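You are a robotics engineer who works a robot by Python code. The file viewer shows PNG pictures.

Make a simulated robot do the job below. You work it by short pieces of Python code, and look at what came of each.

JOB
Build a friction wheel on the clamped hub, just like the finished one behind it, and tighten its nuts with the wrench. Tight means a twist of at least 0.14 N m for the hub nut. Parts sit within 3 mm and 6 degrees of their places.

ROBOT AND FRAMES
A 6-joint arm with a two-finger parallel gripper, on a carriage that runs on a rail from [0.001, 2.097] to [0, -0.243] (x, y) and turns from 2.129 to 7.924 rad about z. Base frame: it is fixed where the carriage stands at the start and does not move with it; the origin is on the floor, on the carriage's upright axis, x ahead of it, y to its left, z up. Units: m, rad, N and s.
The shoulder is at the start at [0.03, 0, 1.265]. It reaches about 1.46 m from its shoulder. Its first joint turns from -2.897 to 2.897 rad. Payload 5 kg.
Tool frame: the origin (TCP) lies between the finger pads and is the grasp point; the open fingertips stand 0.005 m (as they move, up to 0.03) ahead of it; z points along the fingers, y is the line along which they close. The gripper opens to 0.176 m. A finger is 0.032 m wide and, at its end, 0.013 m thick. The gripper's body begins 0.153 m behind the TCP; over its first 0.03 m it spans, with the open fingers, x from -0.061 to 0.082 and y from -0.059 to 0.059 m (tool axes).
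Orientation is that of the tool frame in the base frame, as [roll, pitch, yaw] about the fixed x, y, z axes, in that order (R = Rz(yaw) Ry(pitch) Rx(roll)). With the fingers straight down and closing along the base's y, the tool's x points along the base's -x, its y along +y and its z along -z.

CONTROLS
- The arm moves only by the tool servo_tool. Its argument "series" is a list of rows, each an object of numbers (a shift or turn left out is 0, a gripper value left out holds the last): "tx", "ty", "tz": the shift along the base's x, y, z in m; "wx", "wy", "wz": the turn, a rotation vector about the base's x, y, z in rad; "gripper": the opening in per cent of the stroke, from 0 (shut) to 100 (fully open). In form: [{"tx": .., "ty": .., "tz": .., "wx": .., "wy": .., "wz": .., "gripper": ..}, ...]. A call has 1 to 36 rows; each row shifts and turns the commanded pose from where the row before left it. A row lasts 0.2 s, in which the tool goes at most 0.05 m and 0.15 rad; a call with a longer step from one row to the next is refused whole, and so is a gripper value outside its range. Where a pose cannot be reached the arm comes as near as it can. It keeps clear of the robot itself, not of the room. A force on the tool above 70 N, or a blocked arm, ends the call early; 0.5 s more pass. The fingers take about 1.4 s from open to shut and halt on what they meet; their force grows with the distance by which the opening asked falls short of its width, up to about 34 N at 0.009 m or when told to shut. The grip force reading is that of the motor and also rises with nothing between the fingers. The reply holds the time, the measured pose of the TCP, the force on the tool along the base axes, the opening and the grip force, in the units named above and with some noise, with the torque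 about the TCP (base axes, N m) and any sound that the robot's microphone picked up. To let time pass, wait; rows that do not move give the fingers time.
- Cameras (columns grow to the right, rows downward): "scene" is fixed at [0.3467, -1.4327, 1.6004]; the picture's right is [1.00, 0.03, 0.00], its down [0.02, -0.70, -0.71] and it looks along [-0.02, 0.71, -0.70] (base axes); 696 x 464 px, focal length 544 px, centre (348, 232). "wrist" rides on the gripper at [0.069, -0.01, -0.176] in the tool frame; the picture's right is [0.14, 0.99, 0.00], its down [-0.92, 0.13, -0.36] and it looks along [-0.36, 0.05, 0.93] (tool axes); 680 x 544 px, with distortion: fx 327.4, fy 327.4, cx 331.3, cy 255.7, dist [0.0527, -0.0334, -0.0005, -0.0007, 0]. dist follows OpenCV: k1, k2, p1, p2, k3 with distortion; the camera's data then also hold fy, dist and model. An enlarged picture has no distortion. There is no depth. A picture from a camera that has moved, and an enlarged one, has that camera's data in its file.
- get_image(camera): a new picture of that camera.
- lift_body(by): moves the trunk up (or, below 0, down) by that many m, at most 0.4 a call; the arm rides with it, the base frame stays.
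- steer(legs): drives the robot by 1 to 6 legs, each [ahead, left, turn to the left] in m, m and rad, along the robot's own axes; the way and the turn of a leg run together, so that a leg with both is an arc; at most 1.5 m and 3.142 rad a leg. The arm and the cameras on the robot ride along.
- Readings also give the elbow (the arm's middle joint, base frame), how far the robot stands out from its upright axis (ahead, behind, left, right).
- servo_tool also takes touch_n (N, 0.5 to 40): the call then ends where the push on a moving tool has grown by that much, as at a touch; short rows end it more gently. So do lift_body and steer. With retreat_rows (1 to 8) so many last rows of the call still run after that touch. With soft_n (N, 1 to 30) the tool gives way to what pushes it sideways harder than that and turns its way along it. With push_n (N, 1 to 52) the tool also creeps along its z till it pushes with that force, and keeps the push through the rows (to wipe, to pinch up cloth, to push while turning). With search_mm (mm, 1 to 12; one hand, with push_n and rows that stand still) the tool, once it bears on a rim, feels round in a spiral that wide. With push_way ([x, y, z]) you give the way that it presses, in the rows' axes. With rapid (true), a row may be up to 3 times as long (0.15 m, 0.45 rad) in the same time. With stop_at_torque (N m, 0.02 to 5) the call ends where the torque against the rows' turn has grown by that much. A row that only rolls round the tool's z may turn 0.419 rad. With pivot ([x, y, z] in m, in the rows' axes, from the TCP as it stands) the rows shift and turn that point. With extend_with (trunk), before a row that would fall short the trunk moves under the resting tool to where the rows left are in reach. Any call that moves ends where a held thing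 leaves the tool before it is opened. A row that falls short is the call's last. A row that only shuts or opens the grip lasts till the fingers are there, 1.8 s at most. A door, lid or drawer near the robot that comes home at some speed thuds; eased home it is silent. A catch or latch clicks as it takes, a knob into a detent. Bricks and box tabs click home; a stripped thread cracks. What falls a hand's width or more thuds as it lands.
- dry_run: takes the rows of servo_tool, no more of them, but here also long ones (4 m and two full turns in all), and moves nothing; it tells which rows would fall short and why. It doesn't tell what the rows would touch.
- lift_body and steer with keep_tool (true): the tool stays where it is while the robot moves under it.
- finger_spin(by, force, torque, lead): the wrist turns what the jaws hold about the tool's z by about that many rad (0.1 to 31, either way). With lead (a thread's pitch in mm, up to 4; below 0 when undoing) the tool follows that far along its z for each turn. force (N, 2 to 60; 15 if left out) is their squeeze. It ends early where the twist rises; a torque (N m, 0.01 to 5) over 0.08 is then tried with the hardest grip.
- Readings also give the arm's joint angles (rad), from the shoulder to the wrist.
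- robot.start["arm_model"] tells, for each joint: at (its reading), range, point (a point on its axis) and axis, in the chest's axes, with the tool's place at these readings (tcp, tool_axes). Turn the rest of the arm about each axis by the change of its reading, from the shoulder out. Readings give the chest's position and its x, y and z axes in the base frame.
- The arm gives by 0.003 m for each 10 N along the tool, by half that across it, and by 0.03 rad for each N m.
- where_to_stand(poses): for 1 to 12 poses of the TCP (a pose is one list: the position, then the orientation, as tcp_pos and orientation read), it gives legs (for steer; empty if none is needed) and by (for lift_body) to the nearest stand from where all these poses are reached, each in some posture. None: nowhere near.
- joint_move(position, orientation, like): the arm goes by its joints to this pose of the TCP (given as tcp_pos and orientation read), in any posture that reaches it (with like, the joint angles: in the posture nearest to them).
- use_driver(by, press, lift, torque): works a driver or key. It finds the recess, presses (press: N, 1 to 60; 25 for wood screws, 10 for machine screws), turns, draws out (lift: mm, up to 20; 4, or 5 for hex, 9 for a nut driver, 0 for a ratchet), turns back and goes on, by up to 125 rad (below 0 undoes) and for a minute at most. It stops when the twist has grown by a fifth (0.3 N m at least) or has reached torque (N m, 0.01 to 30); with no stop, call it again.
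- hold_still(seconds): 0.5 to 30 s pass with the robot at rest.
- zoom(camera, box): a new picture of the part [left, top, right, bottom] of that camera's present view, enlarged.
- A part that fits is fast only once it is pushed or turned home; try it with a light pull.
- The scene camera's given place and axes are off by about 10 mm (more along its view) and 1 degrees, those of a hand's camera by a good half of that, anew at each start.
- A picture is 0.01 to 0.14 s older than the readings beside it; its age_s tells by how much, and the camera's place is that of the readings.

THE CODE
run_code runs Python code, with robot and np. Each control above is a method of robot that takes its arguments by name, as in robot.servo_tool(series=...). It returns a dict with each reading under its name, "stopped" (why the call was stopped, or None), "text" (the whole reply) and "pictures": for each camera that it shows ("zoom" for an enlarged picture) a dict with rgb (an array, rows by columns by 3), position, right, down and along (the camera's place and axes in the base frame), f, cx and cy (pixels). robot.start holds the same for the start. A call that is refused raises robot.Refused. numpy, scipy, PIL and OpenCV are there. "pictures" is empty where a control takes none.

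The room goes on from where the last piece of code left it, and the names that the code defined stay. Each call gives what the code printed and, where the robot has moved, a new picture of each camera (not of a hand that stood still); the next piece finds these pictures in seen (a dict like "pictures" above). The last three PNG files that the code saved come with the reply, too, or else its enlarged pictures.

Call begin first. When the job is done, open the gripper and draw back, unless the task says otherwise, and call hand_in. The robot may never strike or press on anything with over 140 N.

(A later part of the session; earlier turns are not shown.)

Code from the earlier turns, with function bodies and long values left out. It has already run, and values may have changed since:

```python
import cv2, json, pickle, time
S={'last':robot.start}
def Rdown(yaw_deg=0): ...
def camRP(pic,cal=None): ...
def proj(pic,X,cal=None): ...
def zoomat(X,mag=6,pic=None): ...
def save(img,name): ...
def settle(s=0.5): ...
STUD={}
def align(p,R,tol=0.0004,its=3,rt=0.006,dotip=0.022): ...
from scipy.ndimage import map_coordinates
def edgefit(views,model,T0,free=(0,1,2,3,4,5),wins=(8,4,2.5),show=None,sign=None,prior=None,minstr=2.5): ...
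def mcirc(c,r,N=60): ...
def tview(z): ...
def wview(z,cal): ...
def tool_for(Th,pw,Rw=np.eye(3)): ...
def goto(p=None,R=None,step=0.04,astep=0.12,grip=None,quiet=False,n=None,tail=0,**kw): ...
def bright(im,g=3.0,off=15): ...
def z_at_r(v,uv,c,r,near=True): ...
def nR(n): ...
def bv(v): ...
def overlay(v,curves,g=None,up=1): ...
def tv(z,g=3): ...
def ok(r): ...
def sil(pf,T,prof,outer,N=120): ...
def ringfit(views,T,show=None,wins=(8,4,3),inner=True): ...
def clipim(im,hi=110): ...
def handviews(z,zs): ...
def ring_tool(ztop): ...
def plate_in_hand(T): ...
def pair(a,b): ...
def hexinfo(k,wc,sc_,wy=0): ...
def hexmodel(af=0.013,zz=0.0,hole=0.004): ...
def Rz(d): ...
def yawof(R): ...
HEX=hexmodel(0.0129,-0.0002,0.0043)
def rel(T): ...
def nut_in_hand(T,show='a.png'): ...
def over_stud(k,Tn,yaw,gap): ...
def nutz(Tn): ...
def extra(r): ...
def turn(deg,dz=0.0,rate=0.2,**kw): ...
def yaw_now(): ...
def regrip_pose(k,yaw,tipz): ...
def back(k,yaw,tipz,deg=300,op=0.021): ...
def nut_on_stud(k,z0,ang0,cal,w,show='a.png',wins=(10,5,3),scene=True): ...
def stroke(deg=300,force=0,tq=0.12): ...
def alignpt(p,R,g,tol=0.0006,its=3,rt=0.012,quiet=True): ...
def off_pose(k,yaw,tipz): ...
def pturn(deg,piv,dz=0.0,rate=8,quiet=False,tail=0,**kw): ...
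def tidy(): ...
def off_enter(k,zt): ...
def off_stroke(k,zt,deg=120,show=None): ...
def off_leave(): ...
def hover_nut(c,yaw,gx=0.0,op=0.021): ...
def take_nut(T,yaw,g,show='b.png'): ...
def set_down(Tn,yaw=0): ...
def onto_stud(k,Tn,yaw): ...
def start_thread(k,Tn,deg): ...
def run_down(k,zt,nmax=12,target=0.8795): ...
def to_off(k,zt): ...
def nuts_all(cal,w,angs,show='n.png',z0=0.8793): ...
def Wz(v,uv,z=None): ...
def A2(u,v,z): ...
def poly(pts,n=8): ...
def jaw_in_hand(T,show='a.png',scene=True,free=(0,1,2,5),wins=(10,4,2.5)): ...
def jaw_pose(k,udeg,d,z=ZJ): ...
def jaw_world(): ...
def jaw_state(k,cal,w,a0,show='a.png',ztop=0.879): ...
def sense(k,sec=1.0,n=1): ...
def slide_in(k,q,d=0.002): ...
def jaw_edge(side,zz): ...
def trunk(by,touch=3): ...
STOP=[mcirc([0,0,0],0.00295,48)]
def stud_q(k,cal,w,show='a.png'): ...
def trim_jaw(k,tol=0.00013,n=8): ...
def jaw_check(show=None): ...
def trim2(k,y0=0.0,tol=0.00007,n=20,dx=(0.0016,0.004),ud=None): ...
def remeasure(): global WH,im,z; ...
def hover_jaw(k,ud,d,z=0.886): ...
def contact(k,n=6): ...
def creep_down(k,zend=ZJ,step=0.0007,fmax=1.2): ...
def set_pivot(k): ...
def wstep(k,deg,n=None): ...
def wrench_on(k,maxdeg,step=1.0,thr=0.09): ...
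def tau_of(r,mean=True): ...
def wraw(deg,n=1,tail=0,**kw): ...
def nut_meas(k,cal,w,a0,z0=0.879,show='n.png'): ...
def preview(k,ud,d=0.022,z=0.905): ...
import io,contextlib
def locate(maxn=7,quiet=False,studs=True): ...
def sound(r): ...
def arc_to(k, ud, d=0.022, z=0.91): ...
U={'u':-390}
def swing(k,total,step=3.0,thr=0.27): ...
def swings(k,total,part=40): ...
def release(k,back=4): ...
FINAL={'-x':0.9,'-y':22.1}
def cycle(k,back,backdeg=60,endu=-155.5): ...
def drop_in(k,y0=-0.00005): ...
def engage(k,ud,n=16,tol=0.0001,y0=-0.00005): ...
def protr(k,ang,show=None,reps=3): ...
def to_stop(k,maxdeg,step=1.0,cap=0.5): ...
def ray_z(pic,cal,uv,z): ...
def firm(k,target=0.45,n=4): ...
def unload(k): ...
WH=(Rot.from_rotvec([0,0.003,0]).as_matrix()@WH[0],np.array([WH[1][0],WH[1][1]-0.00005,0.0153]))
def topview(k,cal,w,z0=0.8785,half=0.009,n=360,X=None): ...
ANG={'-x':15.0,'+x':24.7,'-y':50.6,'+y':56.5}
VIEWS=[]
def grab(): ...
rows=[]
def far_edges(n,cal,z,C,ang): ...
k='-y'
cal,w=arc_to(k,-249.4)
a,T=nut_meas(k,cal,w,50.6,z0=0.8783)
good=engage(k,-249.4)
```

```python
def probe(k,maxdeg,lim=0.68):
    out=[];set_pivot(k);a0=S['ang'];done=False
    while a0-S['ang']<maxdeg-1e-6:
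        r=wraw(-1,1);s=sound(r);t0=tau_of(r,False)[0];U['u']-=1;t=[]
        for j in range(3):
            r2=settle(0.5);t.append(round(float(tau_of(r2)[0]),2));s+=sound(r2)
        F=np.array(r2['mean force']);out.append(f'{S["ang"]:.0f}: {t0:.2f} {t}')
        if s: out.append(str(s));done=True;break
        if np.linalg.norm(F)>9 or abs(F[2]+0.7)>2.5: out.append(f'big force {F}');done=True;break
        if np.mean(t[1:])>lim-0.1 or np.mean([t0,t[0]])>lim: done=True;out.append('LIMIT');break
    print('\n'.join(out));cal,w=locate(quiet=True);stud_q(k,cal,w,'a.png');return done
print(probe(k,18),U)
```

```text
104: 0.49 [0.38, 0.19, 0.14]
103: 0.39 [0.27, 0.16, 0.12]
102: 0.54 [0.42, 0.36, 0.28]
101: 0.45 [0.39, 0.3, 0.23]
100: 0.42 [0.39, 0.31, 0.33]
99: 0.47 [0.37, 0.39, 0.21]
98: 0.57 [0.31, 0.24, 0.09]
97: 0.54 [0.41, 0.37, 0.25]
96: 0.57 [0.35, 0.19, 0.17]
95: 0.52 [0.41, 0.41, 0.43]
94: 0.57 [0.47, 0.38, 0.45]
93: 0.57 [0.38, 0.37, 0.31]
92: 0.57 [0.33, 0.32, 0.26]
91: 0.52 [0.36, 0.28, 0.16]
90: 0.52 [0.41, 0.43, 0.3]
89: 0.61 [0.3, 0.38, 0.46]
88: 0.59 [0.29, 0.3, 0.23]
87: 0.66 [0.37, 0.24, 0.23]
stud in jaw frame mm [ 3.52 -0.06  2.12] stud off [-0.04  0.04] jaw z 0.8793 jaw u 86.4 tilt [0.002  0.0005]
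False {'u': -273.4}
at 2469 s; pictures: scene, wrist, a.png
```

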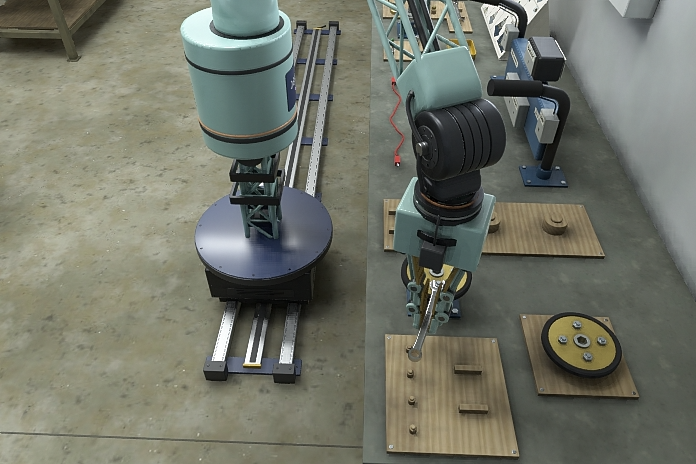

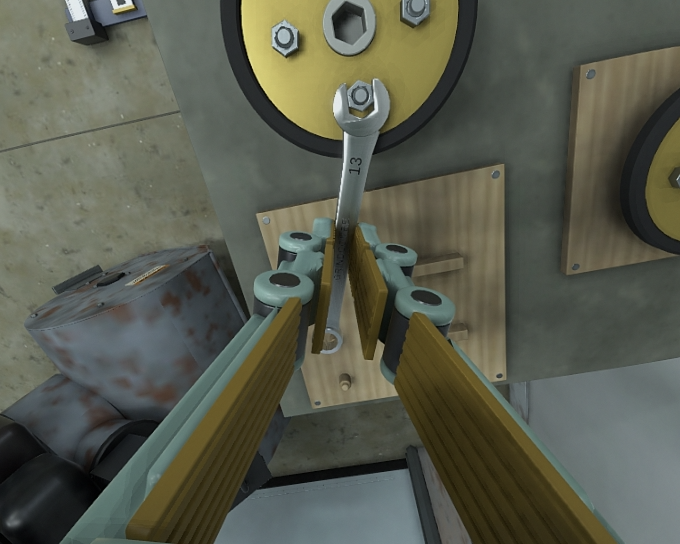

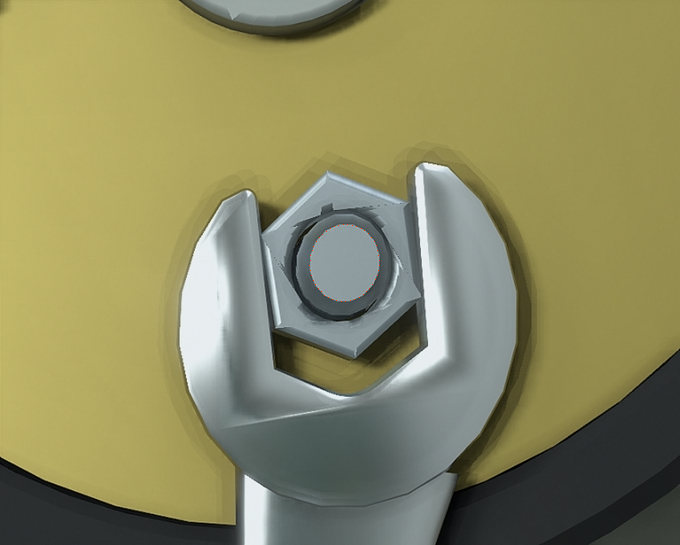

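```python
unload(k)
cal,w=release(k,0)
a,T=nut_meas(k,cal,w,30,z0=0.8783) if False else (None,None)
cal,w=arc_to(k,-268)
a,T=nut_meas(k,cal,w,30,z0=0.8783);print('-y',a);FINAL['-y']=a;ANG['-y']=a
def depth_survey(poses):
    global VIEWS
    VIEWS=[]
    r=goto([S['cp'][0],S['cp'][1],0.95],quiet=True)
    for p,h in poses:
        r=goto([p[0],p[1],0.95],Rdown(h),step=0.03,astep=0.12,quiet=True);assert ok(r)
        r=goto(p,quiet=True);assert ok(r);grab()
        r=goto([p[0],p[1],0.95],quiet=True);U['u']=h-165.5
    for n in STUD:
        A=[];b=[]
        for cal,d,C in VIEWS:
            o,off=far_edges(n,cal,d[n],C,ANG[n])
            for nn,tn,dist,sd in o: A.append([tn,nn[0],nn[1]]);b.append(dist-0.0065)
        A=np.array(A);b=np.array(b)*1000;x=np.linalg.lstsq(A,b,rcond=None)[0]
        print(n,'dz %.3f ecc %.3f %.3f'%tuple(x),'rms',(A@x-b).std().round(3))
POS4=[((0.478,-0.905,0.93),0),((0.478,-0.60,0.93),0),((0.64,-0.741,0.93),-90),((0.338,-0.741,0.93),-90)]
VIEWS0=VIEWS
depth_survey(POS4)
```

```text
unloaded after 1 0.05 [ 0.05  0.79 -0.02]
stud in jaw frame mm [ 3.78 -0.31  2.3 ] stud off [-0.05  0.05] jaw z 0.8791 jaw u 89.5 tilt [-0.0003 -0.0018]
before lift 0.009 [ 0.44 -0.09 -0.11]
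after lift [-0.42  0.22 -0.88]
locate ['a2', 'a3', 'b1', 'b2'] e [0.012 0.019 0.016 0.01 ] true [ 0.4719 -0.8857  0.9263] true-read [0.4625 0.7613 0.5265] true-cmd [ 0.5552  1.4313 -1.6455] rot-cmd [ 2.58   -1.7837  6.5179]
edgefit p [ 0.4887 -0.7843  0.8783] rotvec deg [0.     0.     0.1691] med px 0.42 n 72
-y 30.16913677871868
['-x', '+x', '-y', '+y'] [ 0.4119 -0.9194  1.1011]
['-x', '+x', '-y', '+y'] [ 0.4123 -0.6158  1.1013]
['-x', '+x', '-y', '+y'] [ 0.6247 -0.6725  1.1015]
['-x', '+x', '-y', '+y'] [ 0.3225 -0.6731  1.1011]
-x dz 0.170 ecc 0.003 -0.005 rms 0.009
+x dz 0.171 ecc -0.003 -0.008 rms 0.013
-y dz 0.100 ecc 0.002 -0.000 rms 0.007
+y dz 0.181 ecc 0.002 0.000 rms 0.008
at 2498 s; pictures: scene, wrist, n.png
```

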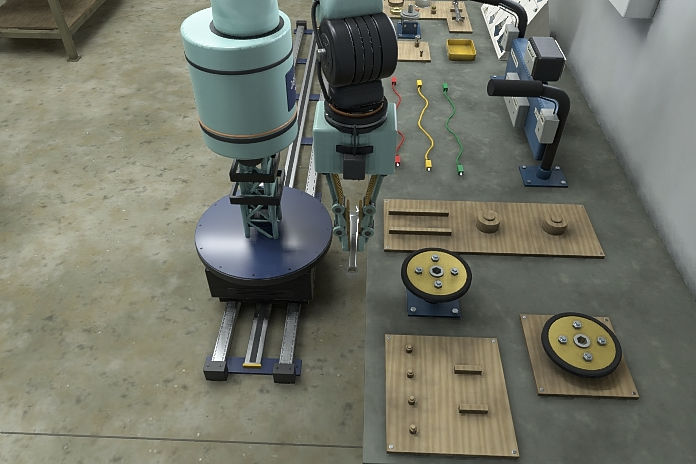

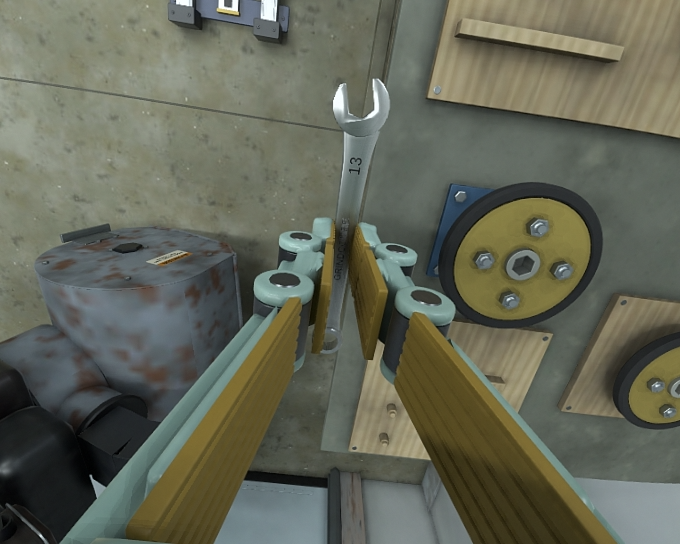

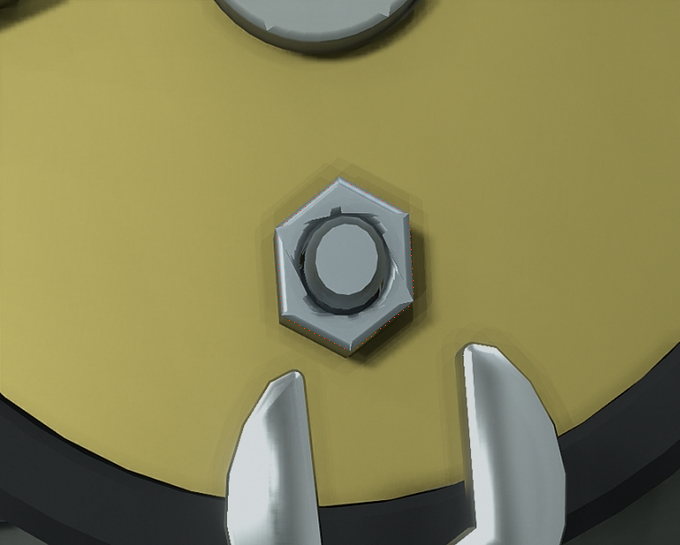

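```python
for VV in (VIEWS0,VIEWS):
    for n in STUD:
        o=[]
        for cal,d,C in VV:
            X=np.r_[STUD[n][:2],0.8786]
            with contextlib.redirect_stdout(io.StringIO()):
                T=edgefit([wview(d[n],cal)],HEX[:1],(Rz(ANG[n] if not (n=='-y' and VV is VIEWS0) else 50.6),X),free=(0,1,5),wins=(8,4,2),minstr=3)
            o.append(round(yawof(T[0]),1))
        print(n,o)
for VV in (VIEWS0,VIEWS):
    n='+x';txt=[]
    for cal,d,C in VV:
        o,off=far_edges(n,cal,d[n],C,ANG[n]);txt.append(str((off*1000).round(2)[:2])+' '+' '.join(f'{tn:.2f}:{(dist-0.0065)*1000:.2f}' for nn,tn,dist,sd in o))
    print(txt)
rows=[]
for VV in (VIEWS0,VIEWS):
    row=[]
    for cal,d,C in VV:
        u,v=proj(d['+x'],np.r_[STUD['+x'][:2],0.8775],cal)[0].astype(int);im=np.pad(d['+x']['rgb'],((120,120),(120,120),(0,0)));row.append(cv2.resize(im[v+20:v+220,u+20:u+220],(340,340),interpolation=cv2.INTER_CUBIC))
    rows.append(np.hstack(row))
save(np.vstack(rows),'a.png')
```

```text
-x [np.float64(15.6), np.float64(15.1), np.float64(15.2), np.float64(15.1)]
+x [np.float64(23.4), np.float64(24.1), np.float64(24.0), np.float64(23.9)]
-y [np.float64(50.4), np.float64(50.8), np.float64(51.0), np.float64(50.9)]
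+y [np.float64(56.0), np.float64(56.4), np.float64(56.5), np.float64(56.4)]
-x [np.float64(16.2), np.float64(15.3), np.float64(15.4), np.float64(15.4)]
+x [np.float64(23.8), np.float64(24.0), np.float64(23.8), np.float64(24.1)]
-y [np.float64(29.6), np.float64(29.9), np.float64(29.6), np.float64(29.6)]
+y [np.float64(57.0), np.float64(56.4), np.float64(56.6), np.float64(56.6)]
['[0.01 0.13] 0.90:0.09 0.48:0.06 0.43:0.03', '[ 0.01 -0.01] 0.78:0.09 0.55:0.06', '[-0.1  -0.03] 0.44:0.05 0.58:0.07', '[ 0.09 -0.01] 0.70:0.08 0.92:0.14']
['[0.07 0.16] 0.91:0.15 0.48:0.07 0.42:0.07', '[ 0.03 -0.01] 0.77:0.15 0.55:0.08', '[-0.1  0. ] 0.44:0.08 0.57:0.11', '[ 0.1  -0.02] 0.71:0.11 0.93:0.18']
at 2498 s; pictures: a.png
```

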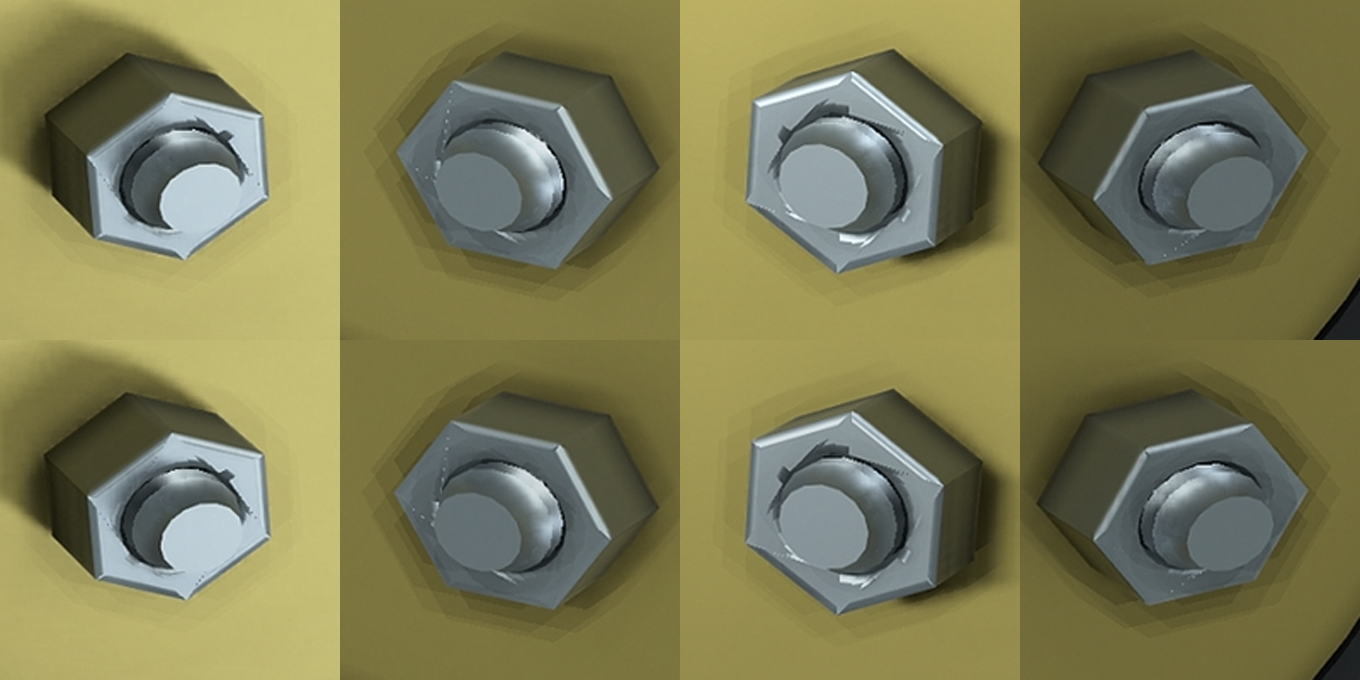

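```python
ANG={'-x':15.3,'+x':24.0,'-y':29.7,'+y':56.5}
VIEWS1=VIEWS
for i in range(4):
    r=settle(30)
    if sound(r): print(sound(r))
depth_survey(POS4[::-1])
def angles(VV):
    out={}
    for n in STUD:
        o=[]
        for cal,d,C in VV:
            X=np.r_[STUD[n][:2],0.8786]
            with contextlib.redirect_stdout(io.StringIO()):
                T=edgefit([wview(d[n],cal)],HEX[:1],(Rz(ANG[n]),X),free=(0,1,5),wins=(8,4,2),minstr=3)
            o.append(yawof(T[0]))
        out[n]=round(float(np.median(o)),2)
    return out
print(angles(VIEWS1),angles(VIEWS))
```

```text
['-x', '+x', '-y', '+y'] [ 0.3229 -0.6717  1.1012]
['-x', '+x', '-y', '+y'] [ 0.624  -0.6728  1.102 ]
['-x', '+x', '-y', '+y'] [ 0.4114 -0.615   1.1013]
['-x', '+x', '-y', '+y'] [ 0.41   -0.9192  1.1016]
-x dz 0.166 ecc 0.007 -0.009 rms 0.018
+x dz 0.181 ecc -0.003 -0.004 rms 0.01
-y dz 0.093 ecc 0.006 -0.003 rms 0.012
+y dz 0.168 ecc 0.010 0.002 rms 0.008
{'-x': 15.5, '+x': 23.84, '-y': 29.56, '+y': 56.6} {'-x': 15.17, '+x': 23.85, '-y': 29.55, '+y': 56.3}
at 2635 s; pictures: scene, wrist, 8866_zoom.png, 8867_zoom.png, 8868_zoom.png
```

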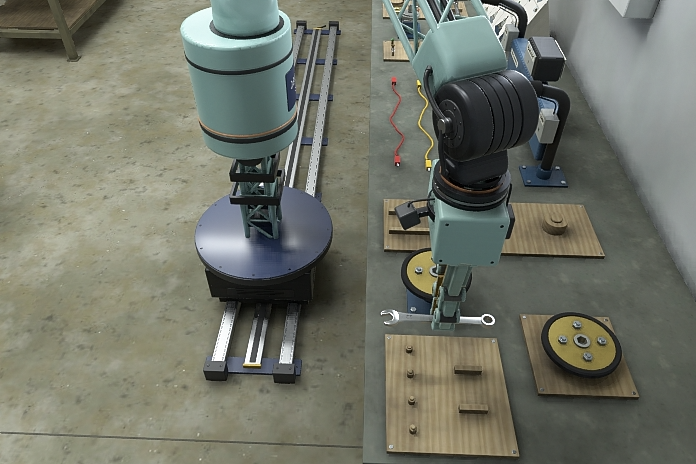

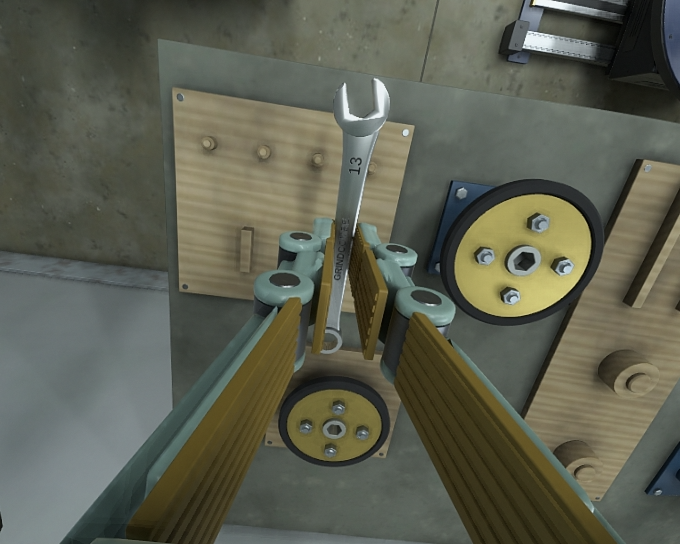

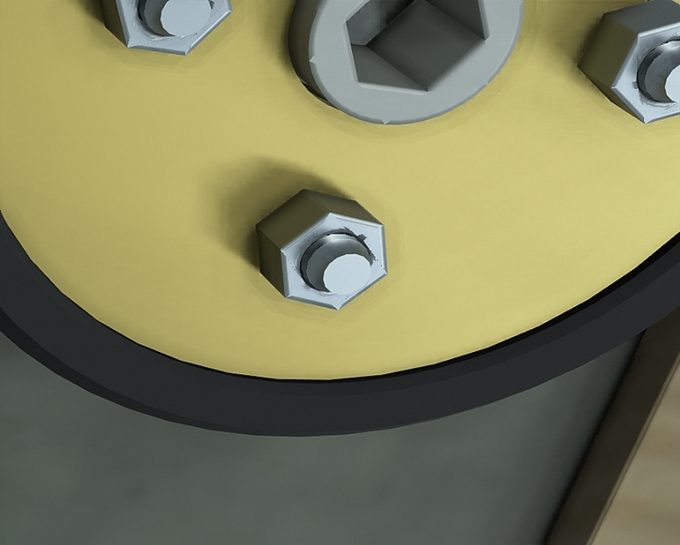

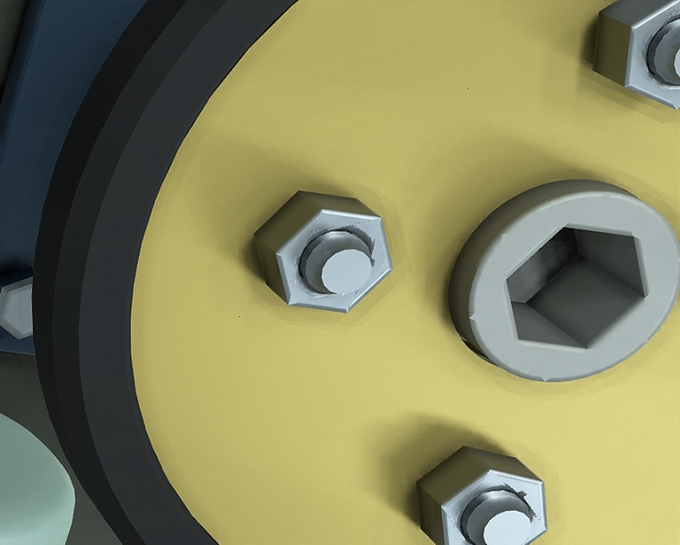

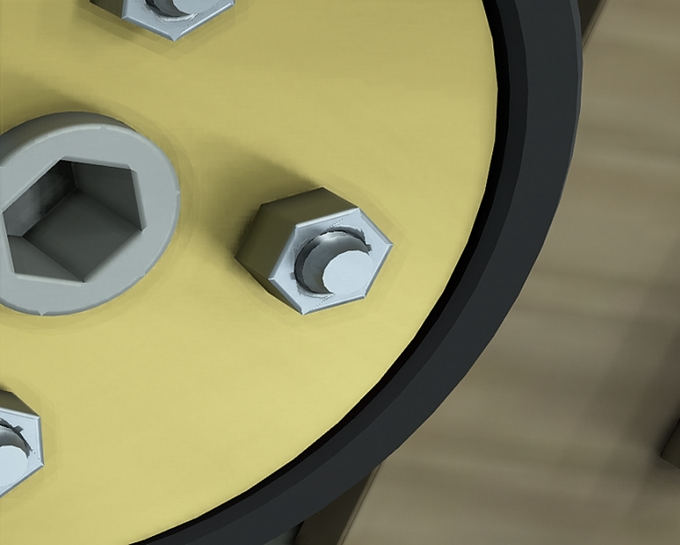

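```python
k='+x'
cal,w=locate(quiet=True)
cal,w=arc_to(k,-156,z=0.925)
cal,w=arc_to(k,-156)
good=engage(k,-156.0);print(good)
if good: print(probe(k,10,lim=0.6),U)
```

```text
locate ['b2', 'c3', 'a3', 'b3', 'b1'] e [0.01  0.009 0.011 0.021 0.016] true [ 0.6204 -0.7314  0.9393] true-read [-0.3074  0.699   1.1659] true-cmd [ 0.1452  0.5109 -1.8197] rot-cmd [-1.2244  3.3673  3.2182]
locate ['b2', 'c3', 'a3', 'b3', 'b1'] e [0.012 0.001 0.014 0.004 0.008] true [ 0.6211 -0.7297  0.9253] true-read [0.2694 0.2815 0.8188] true-cmd [ 0.0701  0.7935 -2.2641] rot-cmd [-5.4188  2.7683  5.5694]
14 lines; stud in jaw frame mm [ 5.96 -0.01 -4.37] stud off [-0.06  0.06] jaw z 0.8858 jaw u -155.9 tilt [-0.0017  0.0042]
stud in jaw frame mm [ 5.94 -0.24  1.18] stud off [-0.03  0.07] jaw z 0.8802 jaw u -155.9 tilt [-0.0014  0.004 ]
   F [-0.09 -0.13 -1.03] None
stud in jaw frame mm [ 5.94 -0.25  1.17] stud off [-0.03  0.06] jaw z 0.8802 jaw u -155.9 tilt [-0.0013  0.0039]
stud in jaw frame mm [ 3.67 -0.25  1.47] stud off [-0.07  0.04] jaw z 0.8799 jaw u -155.9 tilt [-0.0014  0.0038]
(np.float64(0.023988507600451816), array([ 0.06,  0.65, -1.04]), array([-0.01, -0.01, -0.03]))
True
-157: 0.06 [-0.02, 0.04, 0.03]
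-158: -0.01 [0.03, -0.03, 0.0]
-159: -0.04 [-0.01, -0.06, 0.02]
-160: 0.34 [0.22, 0.27, 0.2]
-161: 0.93 [0.79, 0.85, 1.03]
LIMIT
stud in jaw frame mm [3.29 0.33 0.77] stud off [-0.04  0.08] jaw z 0.8806 jaw u -159.9 tilt [-0.0001 -0.0033]
True {'u': -161.0}
at 2676 s; pictures: scene, wrist, b.png, a.png
```

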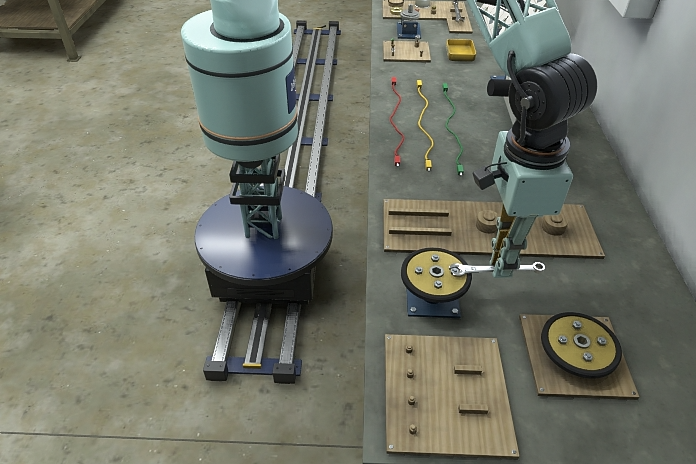

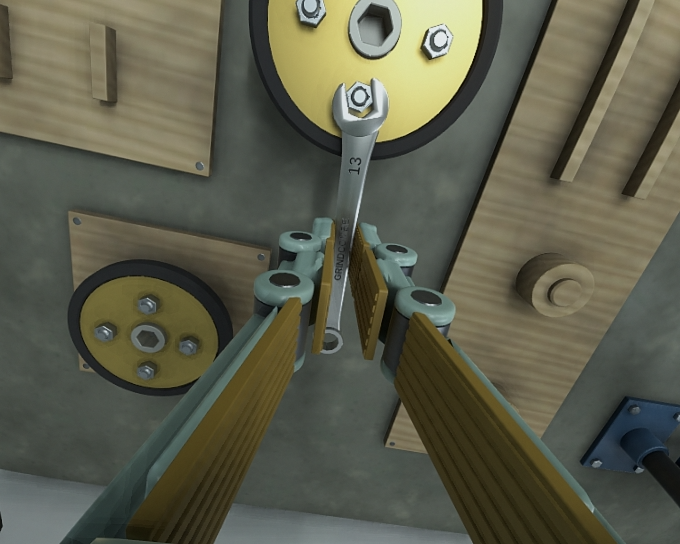

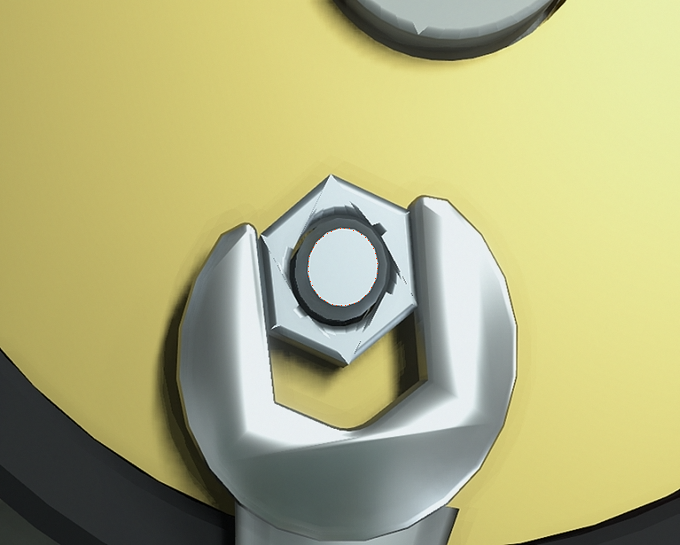

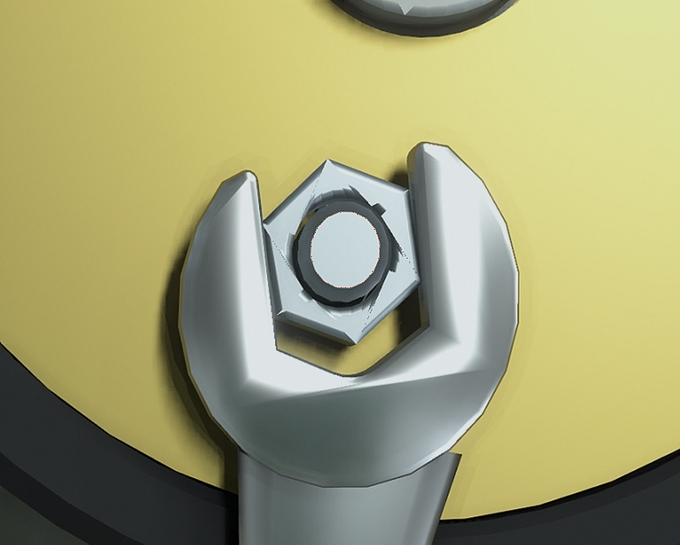

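```python
unload(k)
cal,w=release(k,0)
k='-y'
cal,w=arc_to(k,-210.4)
good=engage(k,-210.4);print(good)
def probe(k,maxdeg,hold=0.62,dyn=0.9):
    out=[];set_pivot(k);a0=S['ang'];done=False;h=[]
    while a0-S['ang']<maxdeg-1e-6:
        r=wraw(-1,1);s=sound(r);t0=tau_of(r,False)[0];U['u']-=1;t=[];h.append(t0)
        for j in range(3):
            r2=settle(0.5);t.append(round(float(tau_of(r2)[0]),2));s+=sound(r2)
        F=np.array(r2['mean force']);out.append(f'{S["ang"]:.0f}: {t0:.2f} {t}')
        if s: out.append(str(s));done=True;break
        if np.linalg.norm(F)>9 or abs(F[2]+0.7)>2.5: out.append(f'big force {F}');done=True;break
        if np.mean(t[1:])>hold or np.mean(h[-2:])>dyn: done=True;out.append('LIMIT');break
    print('\n'.join(out));cal,w=locate(quiet=True);stud_q(k,cal,w,'a.png');return done
if good: print(probe(k,26),U)
```

```text
unloaded after 2 0.03 [-0.02  0.35 -0.05]
stud in jaw frame mm [ 3.23 -0.19  1.23] stud off [-0.02  0.07] jaw z 0.8802 jaw u -157.1 tilt [0.0026 0.0024]
before lift 0.04 [-0.24  0.56 -0.65]
after lift [ 0.06 -0.34 -0.99]
locate ['b2', 'a4', 'b3', 'b4', 'a2', 'a1'] e [0.014 0.035 0.023 0.011 0.015 0.004] true [ 0.5653 -0.8526  0.9253] true-read [-0.7203  0.8722  1.3113] true-cmd [ 0.0725  0.5043 -1.9781] rot-cmd [0.6276 8.1649 4.5894]
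21 lines; stud in jaw frame mm [ 4.59 -0.2  -4.39] stud off [-0.08  0.03] jaw z 0.8858 jaw u 149.5 tilt [ 0.0044 -0.0004]
stud in jaw frame mm [ 4.56 -0.2  -2.53] stud off [-0.04  0.06] jaw z 0.8839 jaw u 149.5 tilt [ 0.0057 -0.0015]
   F [-0.16 -0.34  0.41] None
stud in jaw frame mm [ 4.56 -0.2  -2.54] stud off [-0.04  0.05] jaw z 0.8839 jaw u 149.5 tilt [ 0.0057 -0.0015]
F jaw [-0.03 -0.06  1.17] T jaw [ 0.026 -0.    -0.01 ] contact xy mm [ 0.3 22.7]
stud in jaw frame mm [ 4.56 -0.19 -2.51] stud off [-0.05  0.06] jaw z 0.8839 jaw u 149.5 tilt [ 0.0056 -0.0014]
  drop [0.15 0.11 0.48]
stud in jaw frame mm [ 3.89  0.17 -1.99] stud off [-0.06  0.03] jaw z 0.8834 jaw u 149.6 tilt [0.0048 0.0006]
  drop [-0.86 -0.9  -0.61]
stud in jaw frame mm [4.7  0.19 1.1 ] stud off [-0.03  0.06] jaw z 0.8803 jaw u 149.5 tilt [0.0041 0.0007]
   F [ 0.04 -0.1  -1.12] None
stud in jaw frame mm [4.7  0.19 1.09] stud off [-0.03  0.05] jaw z 0.8803 jaw u 149.5 tilt [0.0041 0.0006]
stud in jaw frame mm [3.31 0.19 1.33] stud off [-0.05  0.07] jaw z 0.8801 jaw u 149.6 tilt [0.0049 0.0004]
(np.float64(-0.012592909358524716), array([-0.78, -0.59, -0.95]), array([-0.04,  0.  ,  0.07]))
True
149: -0.02 [-0.09, 0.01, 0.02]
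148: -0.01 [-0.01, -0.02, 0.03]
147: -0.02 [-0.01, -0.01, -0.03]
146: 0.24 [0.45, 0.29, 0.16]
145: 0.59 [0.35, 0.36, 0.38]
144: 0.67 [0.54, 0.33, 0.15]
143: 0.59 [0.43, 0.46, 0.14]
142: 0.61 [0.53, 0.45, 0.26]
141: 0.55 [0.52, 0.35, 0.3]
140: 0.70 [0.44, 0.16, 0.1]
139: 0.64 [0.35, 0.28, 0.14]
138: 0.52 [0.51, 0.47, 0.27]
137: 0.65 [0.43, 0.36, 0.18]
136: 0.62 [0.51, 0.37, 0.37]
135: 0.57 [0.48, 0.47, 0.33]
134: 0.64 [0.57, 0.31, 0.29]
133: 0.67 [0.53, 0.47, 0.31]
132: 0.74 [0.54, 0.56, 0.44]
131: 0.71 [0.58, 0.62, 0.62]
130: 1.16 [1.29, 1.3, 1.32]
LIMIT
stud in jaw frame mm [3.92 1.36 1.9 ] stud off [-0.04  0.05] jaw z 0.8795 jaw u 130.3 tilt [-0.0024 -0.006 ]
True {'u': -230.4}
at 2765 s; pictures: scene, wrist, b.png, a.png
```

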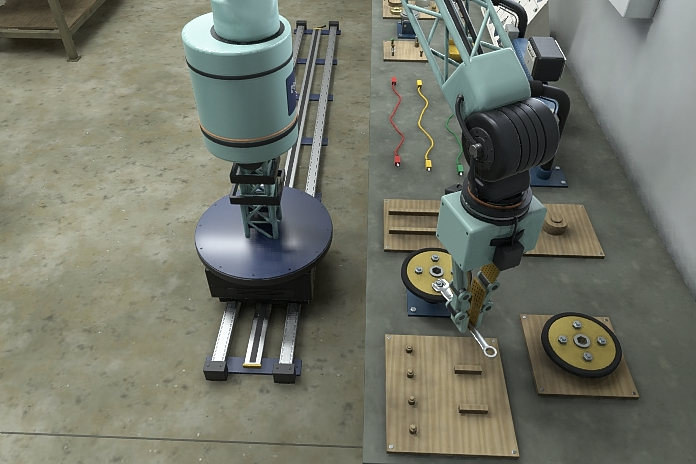

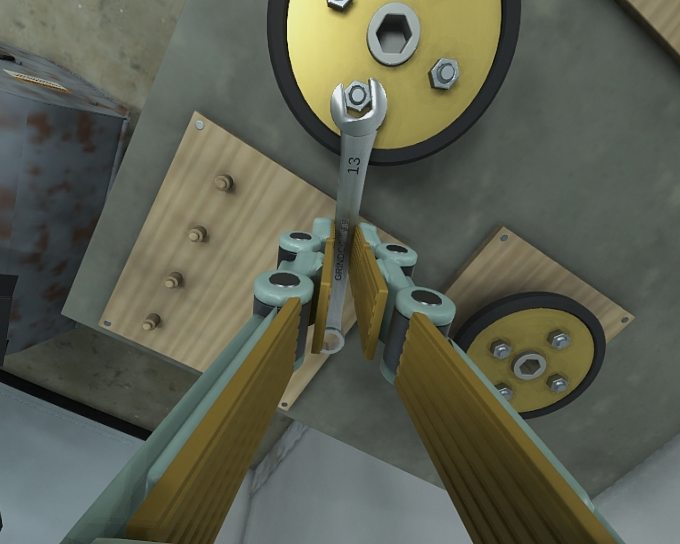

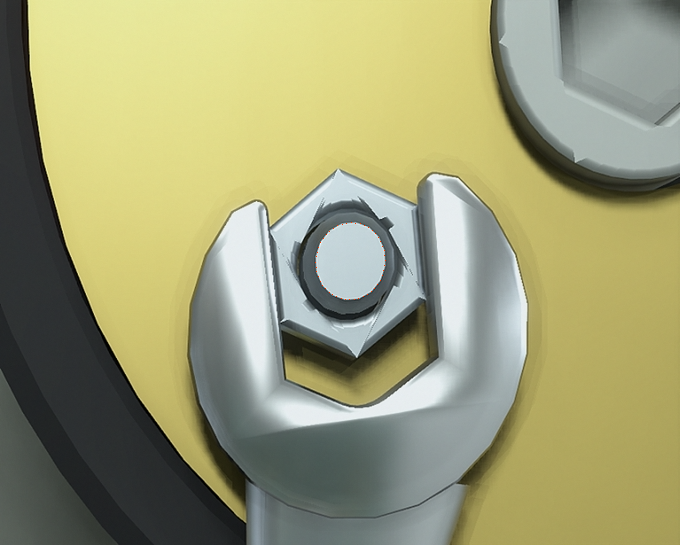

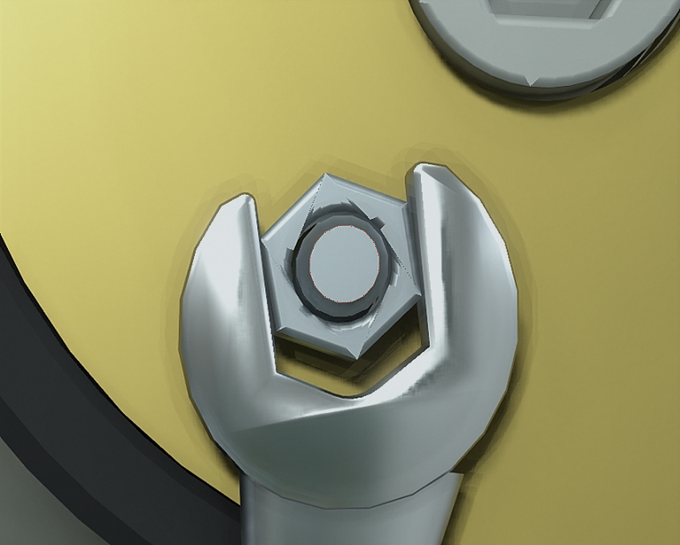

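```python
unload(k)
cal,w=release(k,0)
cal,w=arc_to(k,-222)
a,T=nut_meas(k,cal,w,15,z0=0.8783);print('-y',a);ANG['-y']=a
k='+y'
cal,w=arc_to(k,-63.5,z=0.915);print(S['last']['joint angles'])
a,T=nut_meas(k,cal,w,56.5,z0=0.8783);print('+y',a)
WH_old=(WH[0].copy(),WH[1].copy());print('old',WH[1],WH[0][:,2])
remeasure()
print((WH[1]-WH_old[1])*1000)
```

```text
unloaded after 3 0.01 [ 0.05 -1.68  0.19]
stud in jaw frame mm [3.57 0.3  1.55] stud off [-0.03  0.07] jaw z 0.8798 jaw u 134.1 tilt [ 0.006  -0.0012]
before lift -0.1 [-0.49 -0.77 -0.55]
after lift [-0.18  0.08 -0.91]
locate ['b2', 'a2', 'a1', 'b4'] e [0.012 0.006 0.007 0.012] true [ 0.5498 -0.8666  0.926 ] true-read [-0.4051  0.8935  0.7606] true-cmd [-1.5531  1.2486 -1.7274] rot-cmd [1.7907 5.8284 2.0805]
edgefit p [ 0.4881 -0.784   0.8783] rotvec deg [0.     0.     0.0774] med px 0.63 n 57
-y 15.077390658451248
locate ['c1', 'c2', '-x', '+y'] e [0.013 0.011 0.025 0.026] true [ 0.4655 -0.6208  0.9304] true-read [0.8343 1.0194 0.151 ] true-cmd [ 1.9847  1.4171 -2.1396] rot-cmd [-4.8771 -2.0053 -2.4929]
[0.962, 0.712, 0.0, 1.84, 0.003, 0.586, -2.719]
edgefit p [ 0.4888 -0.7205  0.8783] rotvec deg [0.     0.     0.1741] med px 0.22 n 72
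+y 56.674091093316726
old [ 0.0816 -0.0018  0.0153] [-0.0056  0.0027 -1.    ]
edgefit p [ 0.0818 -0.0018  0.0155] rotvec deg [0. 0. 0.] med px 0.53 n 274
1 [6.4  6.48 6.6  6.6  6.62 6.58 6.56 6.62 6.6  6.46 6.6 ] slope deg 0.47 y at 2mm 6.548
-1 [-6.64 -6.64 -6.64 -6.64 -6.64 -6.62 -6.66 -6.66 -6.66 -6.64 -7.46] slope deg -2.2 y at 2mm -6.68
WH [ 0.0818 -0.0017  0.0155] [-0.0027  0.0027 -1.    ]
[0.1981 0.0615 0.2334]
at 2785 s; pictures: scene, wrist, n.png, a.png
```

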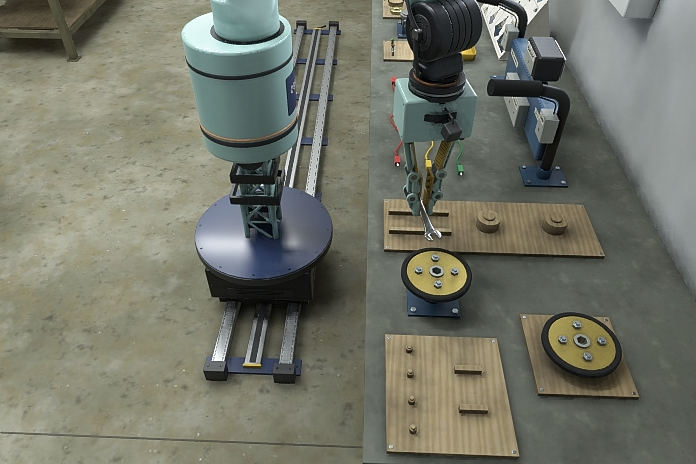

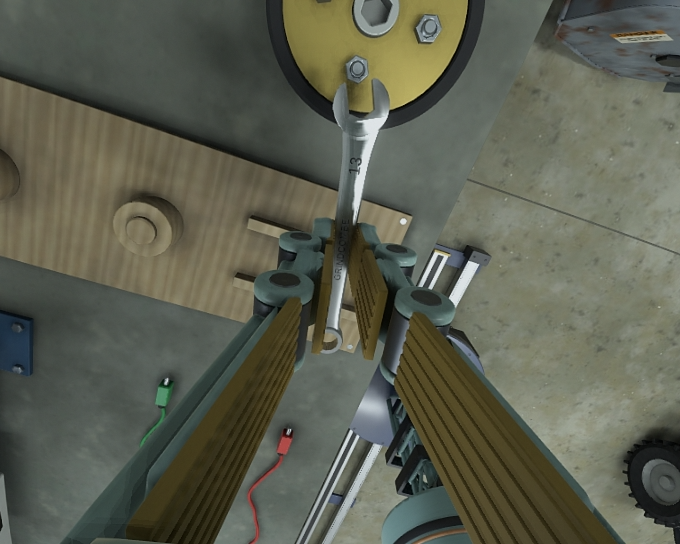

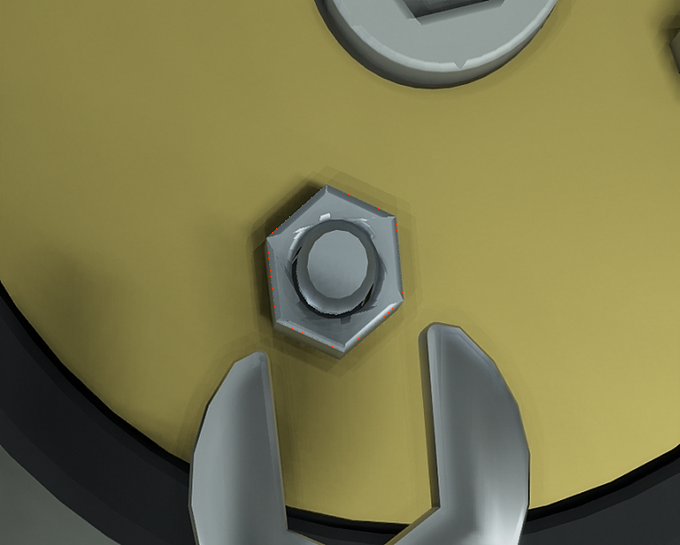

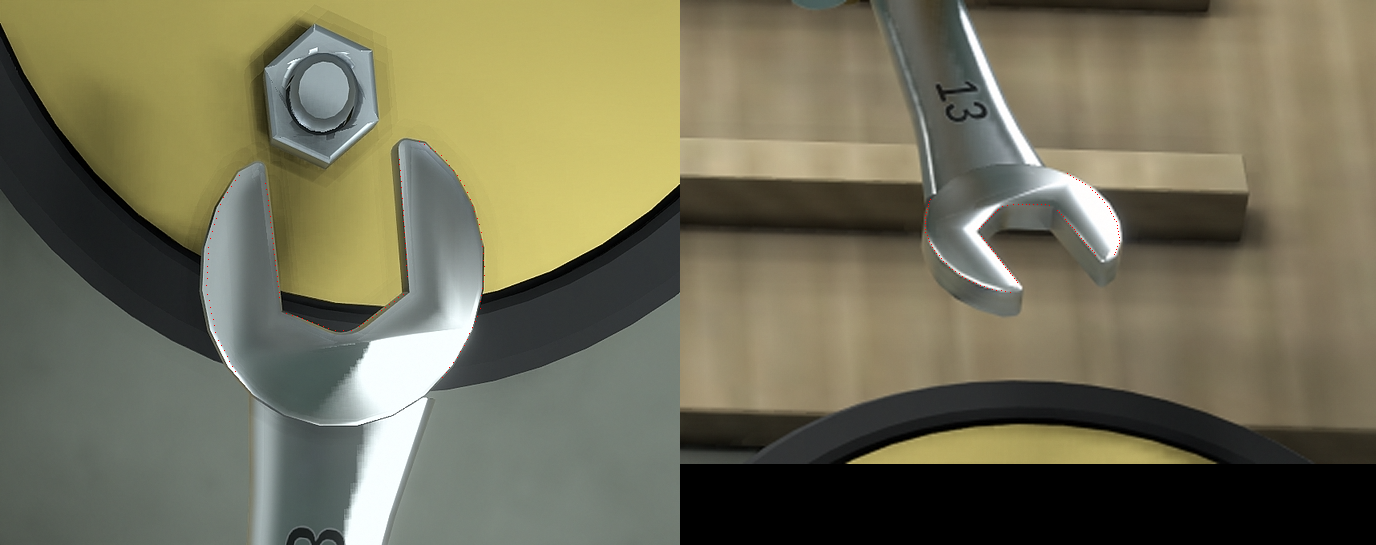

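```python
WH=(WH[0],WH[1]+WH[0]@[0,0.00004,0])
good=engage(k,-63.4,y0=0.0);print(good)
if good: print(probe(k,30,hold=0.66),U)
```

```text
4 lines; stud in jaw frame mm [ 4.72 -0.02 -5.07] stud off [-0.04  0.01] jaw z 0.8865 jaw u -63.3 tilt [-0.004   0.0004]
stud in jaw frame mm [ 4.69 -0.01  1.34] stud off [-0.03  0.01] jaw z 0.8801 jaw u -63.3 tilt [-0.0019  0.0007]
   F [-0.2   0.03 -0.73] None
stud in jaw frame mm [ 4.69 -0.01  1.34] stud off [-0.03  0.01] jaw z 0.88 jaw u -63.3 tilt [-0.0019  0.0007]
stud in jaw frame mm [3.8  0.2  1.42] stud off [-0.03  0.02] jaw z 0.88 jaw u -63.2 tilt [-0.0034  0.0006]
(np.float64(-0.00023756194319846102), array([ 0.33,  0.15, -1.  ]), array([ 0.  , -0.01,  0.03]))
True
-64: 0.01 [0.01, 0.06, 0.02]
-65: -0.03 [0.04, -0.0, 0.01]
-66: 0.03 [-0.03, 0.02, 0.01]
-67: 0.33 [0.33, 0.35, 0.08]
-68: 0.47 [0.34, 0.37, 0.2]
-69: 0.32 [0.32, 0.09, 0.1]
-70: 0.50 [0.26, 0.19, 0.11]
-71: 0.43 [0.36, 0.25, 0.19]
-72: 0.50 [0.45, 0.18, 0.24]
-73: 0.48 [0.39, 0.21, 0.28]
-74: 0.38 [0.26, 0.18, 0.17]
-75: 0.28 [0.16, 0.17, 0.16]
-76: 0.52 [0.42, 0.33, 0.19]
-77: 0.50 [0.3, 0.28, 0.21]
-78: 0.57 [0.53, 0.19, 0.26]
-79: 0.54 [0.34, 0.25, 0.11]
-80: 0.58 [0.42, 0.13, -0.0]
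-81: 0.44 [0.48, 0.39, 0.21]
-82: 0.54 [0.41, 0.17, 0.2]
-83: 0.52 [0.46, 0.39, 0.16]
-84: 0.43 [0.34, 0.19, 0.3]
-85: 0.46 [0.31, 0.21, 0.11]
-86: 0.56 [0.4, 0.14, 0.28]
-87: 0.45 [0.46, 0.28, 0.21]
-88: 0.56 [0.57, 0.32, 0.13]
-89: 0.54 [0.35, 0.4, 0.11]
-90: 0.57 [0.46, 0.27, 0.23]
-91: 0.54 [0.46, 0.28, 0.42]
-92: 0.59 [0.5, 0.39, 0.36]
-93: 0.57 [0.45, 0.32, 0.26]
stud in jaw frame mm [3.95 0.32 1.79] stud off [-0.08  0.06] jaw z 0.8796 jaw u -93.3 tilt [-0.004   0.0002]
False {'u': -93.4}
at 2866 s; pictures: scene, wrist, b.png, a.png
```

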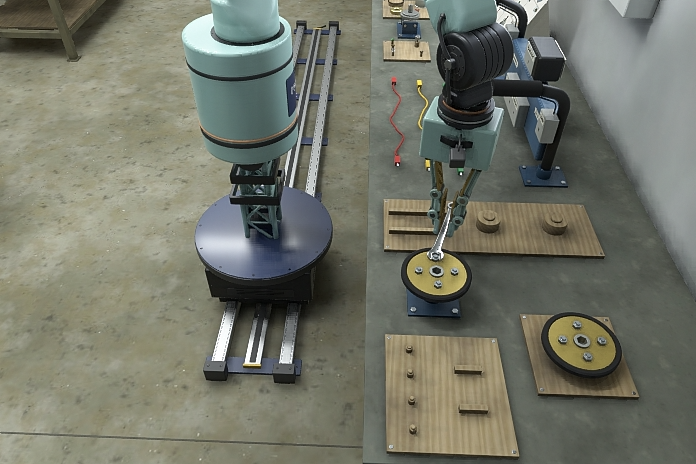

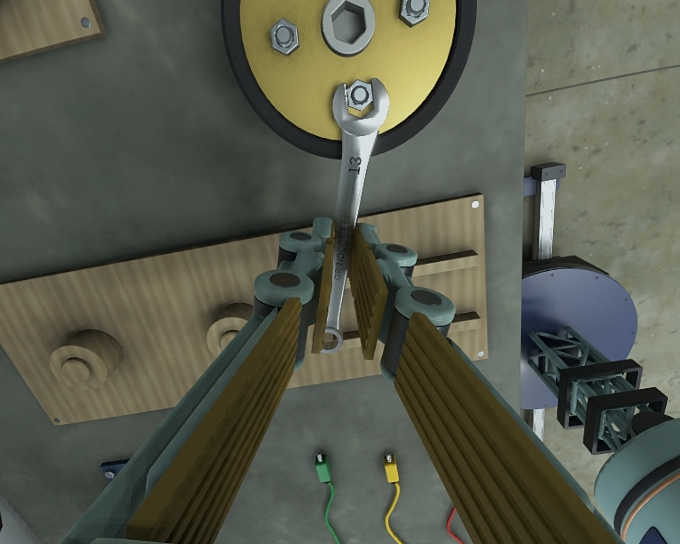

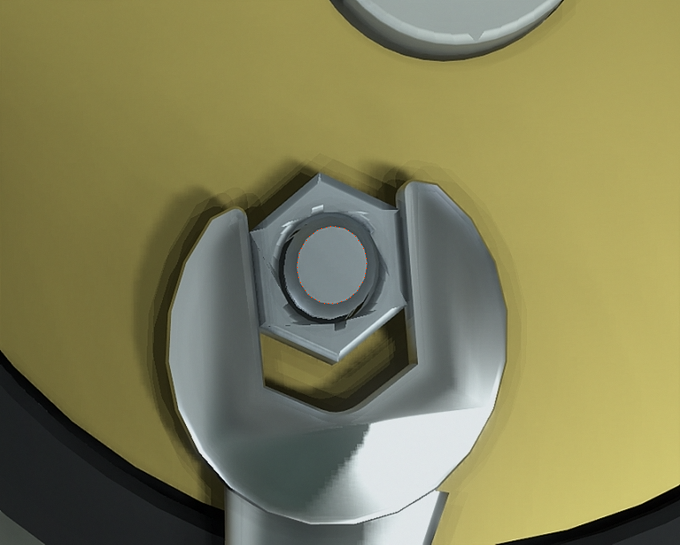

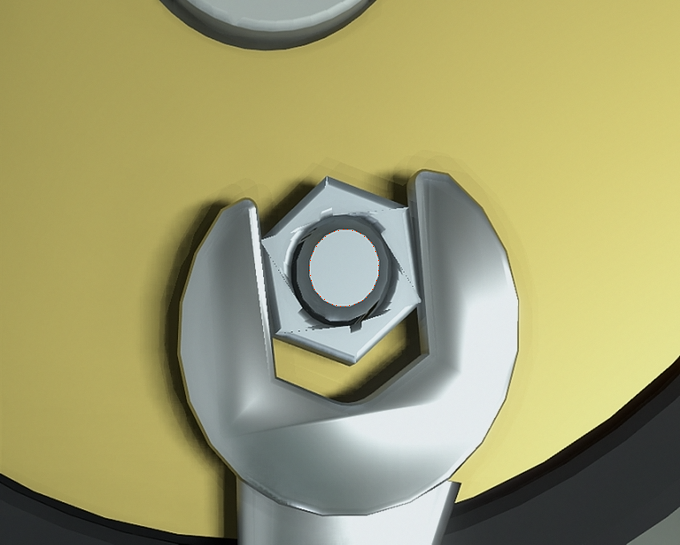

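```python
print(probe(k,22,hold=0.62,dyn=0.85),U)
```

```text
-94: 0.36 [0.46, 0.25, 0.31]
-95: 0.64 [0.51, 0.39, 0.24]
-96: 0.55 [0.44, 0.05, 0.08]
-97: 0.47 [0.44, 0.25, 0.18]
-98: 0.65 [0.58, 0.38, 0.31]
-99: 0.56 [0.5, 0.45, 0.15]
-100: 0.64 [0.52, 0.34, 0.15]
-101: 0.51 [0.45, 0.3, 0.28]
-102: 0.59 [0.24, 0.04, 0.02]
-103: 0.44 [0.5, 0.52, 0.6]
-104: 1.15 [1.02, 1.15, 1.12]
LIMIT
stud in jaw frame mm [3.92 0.72 1.66] stud off [-0.05  0.03] jaw z 0.8798 jaw u -103.5 tilt [ 0.001  -0.0021]
True {'u': -104.4}
at 2888 s; pictures: scene, wrist, a.png
```

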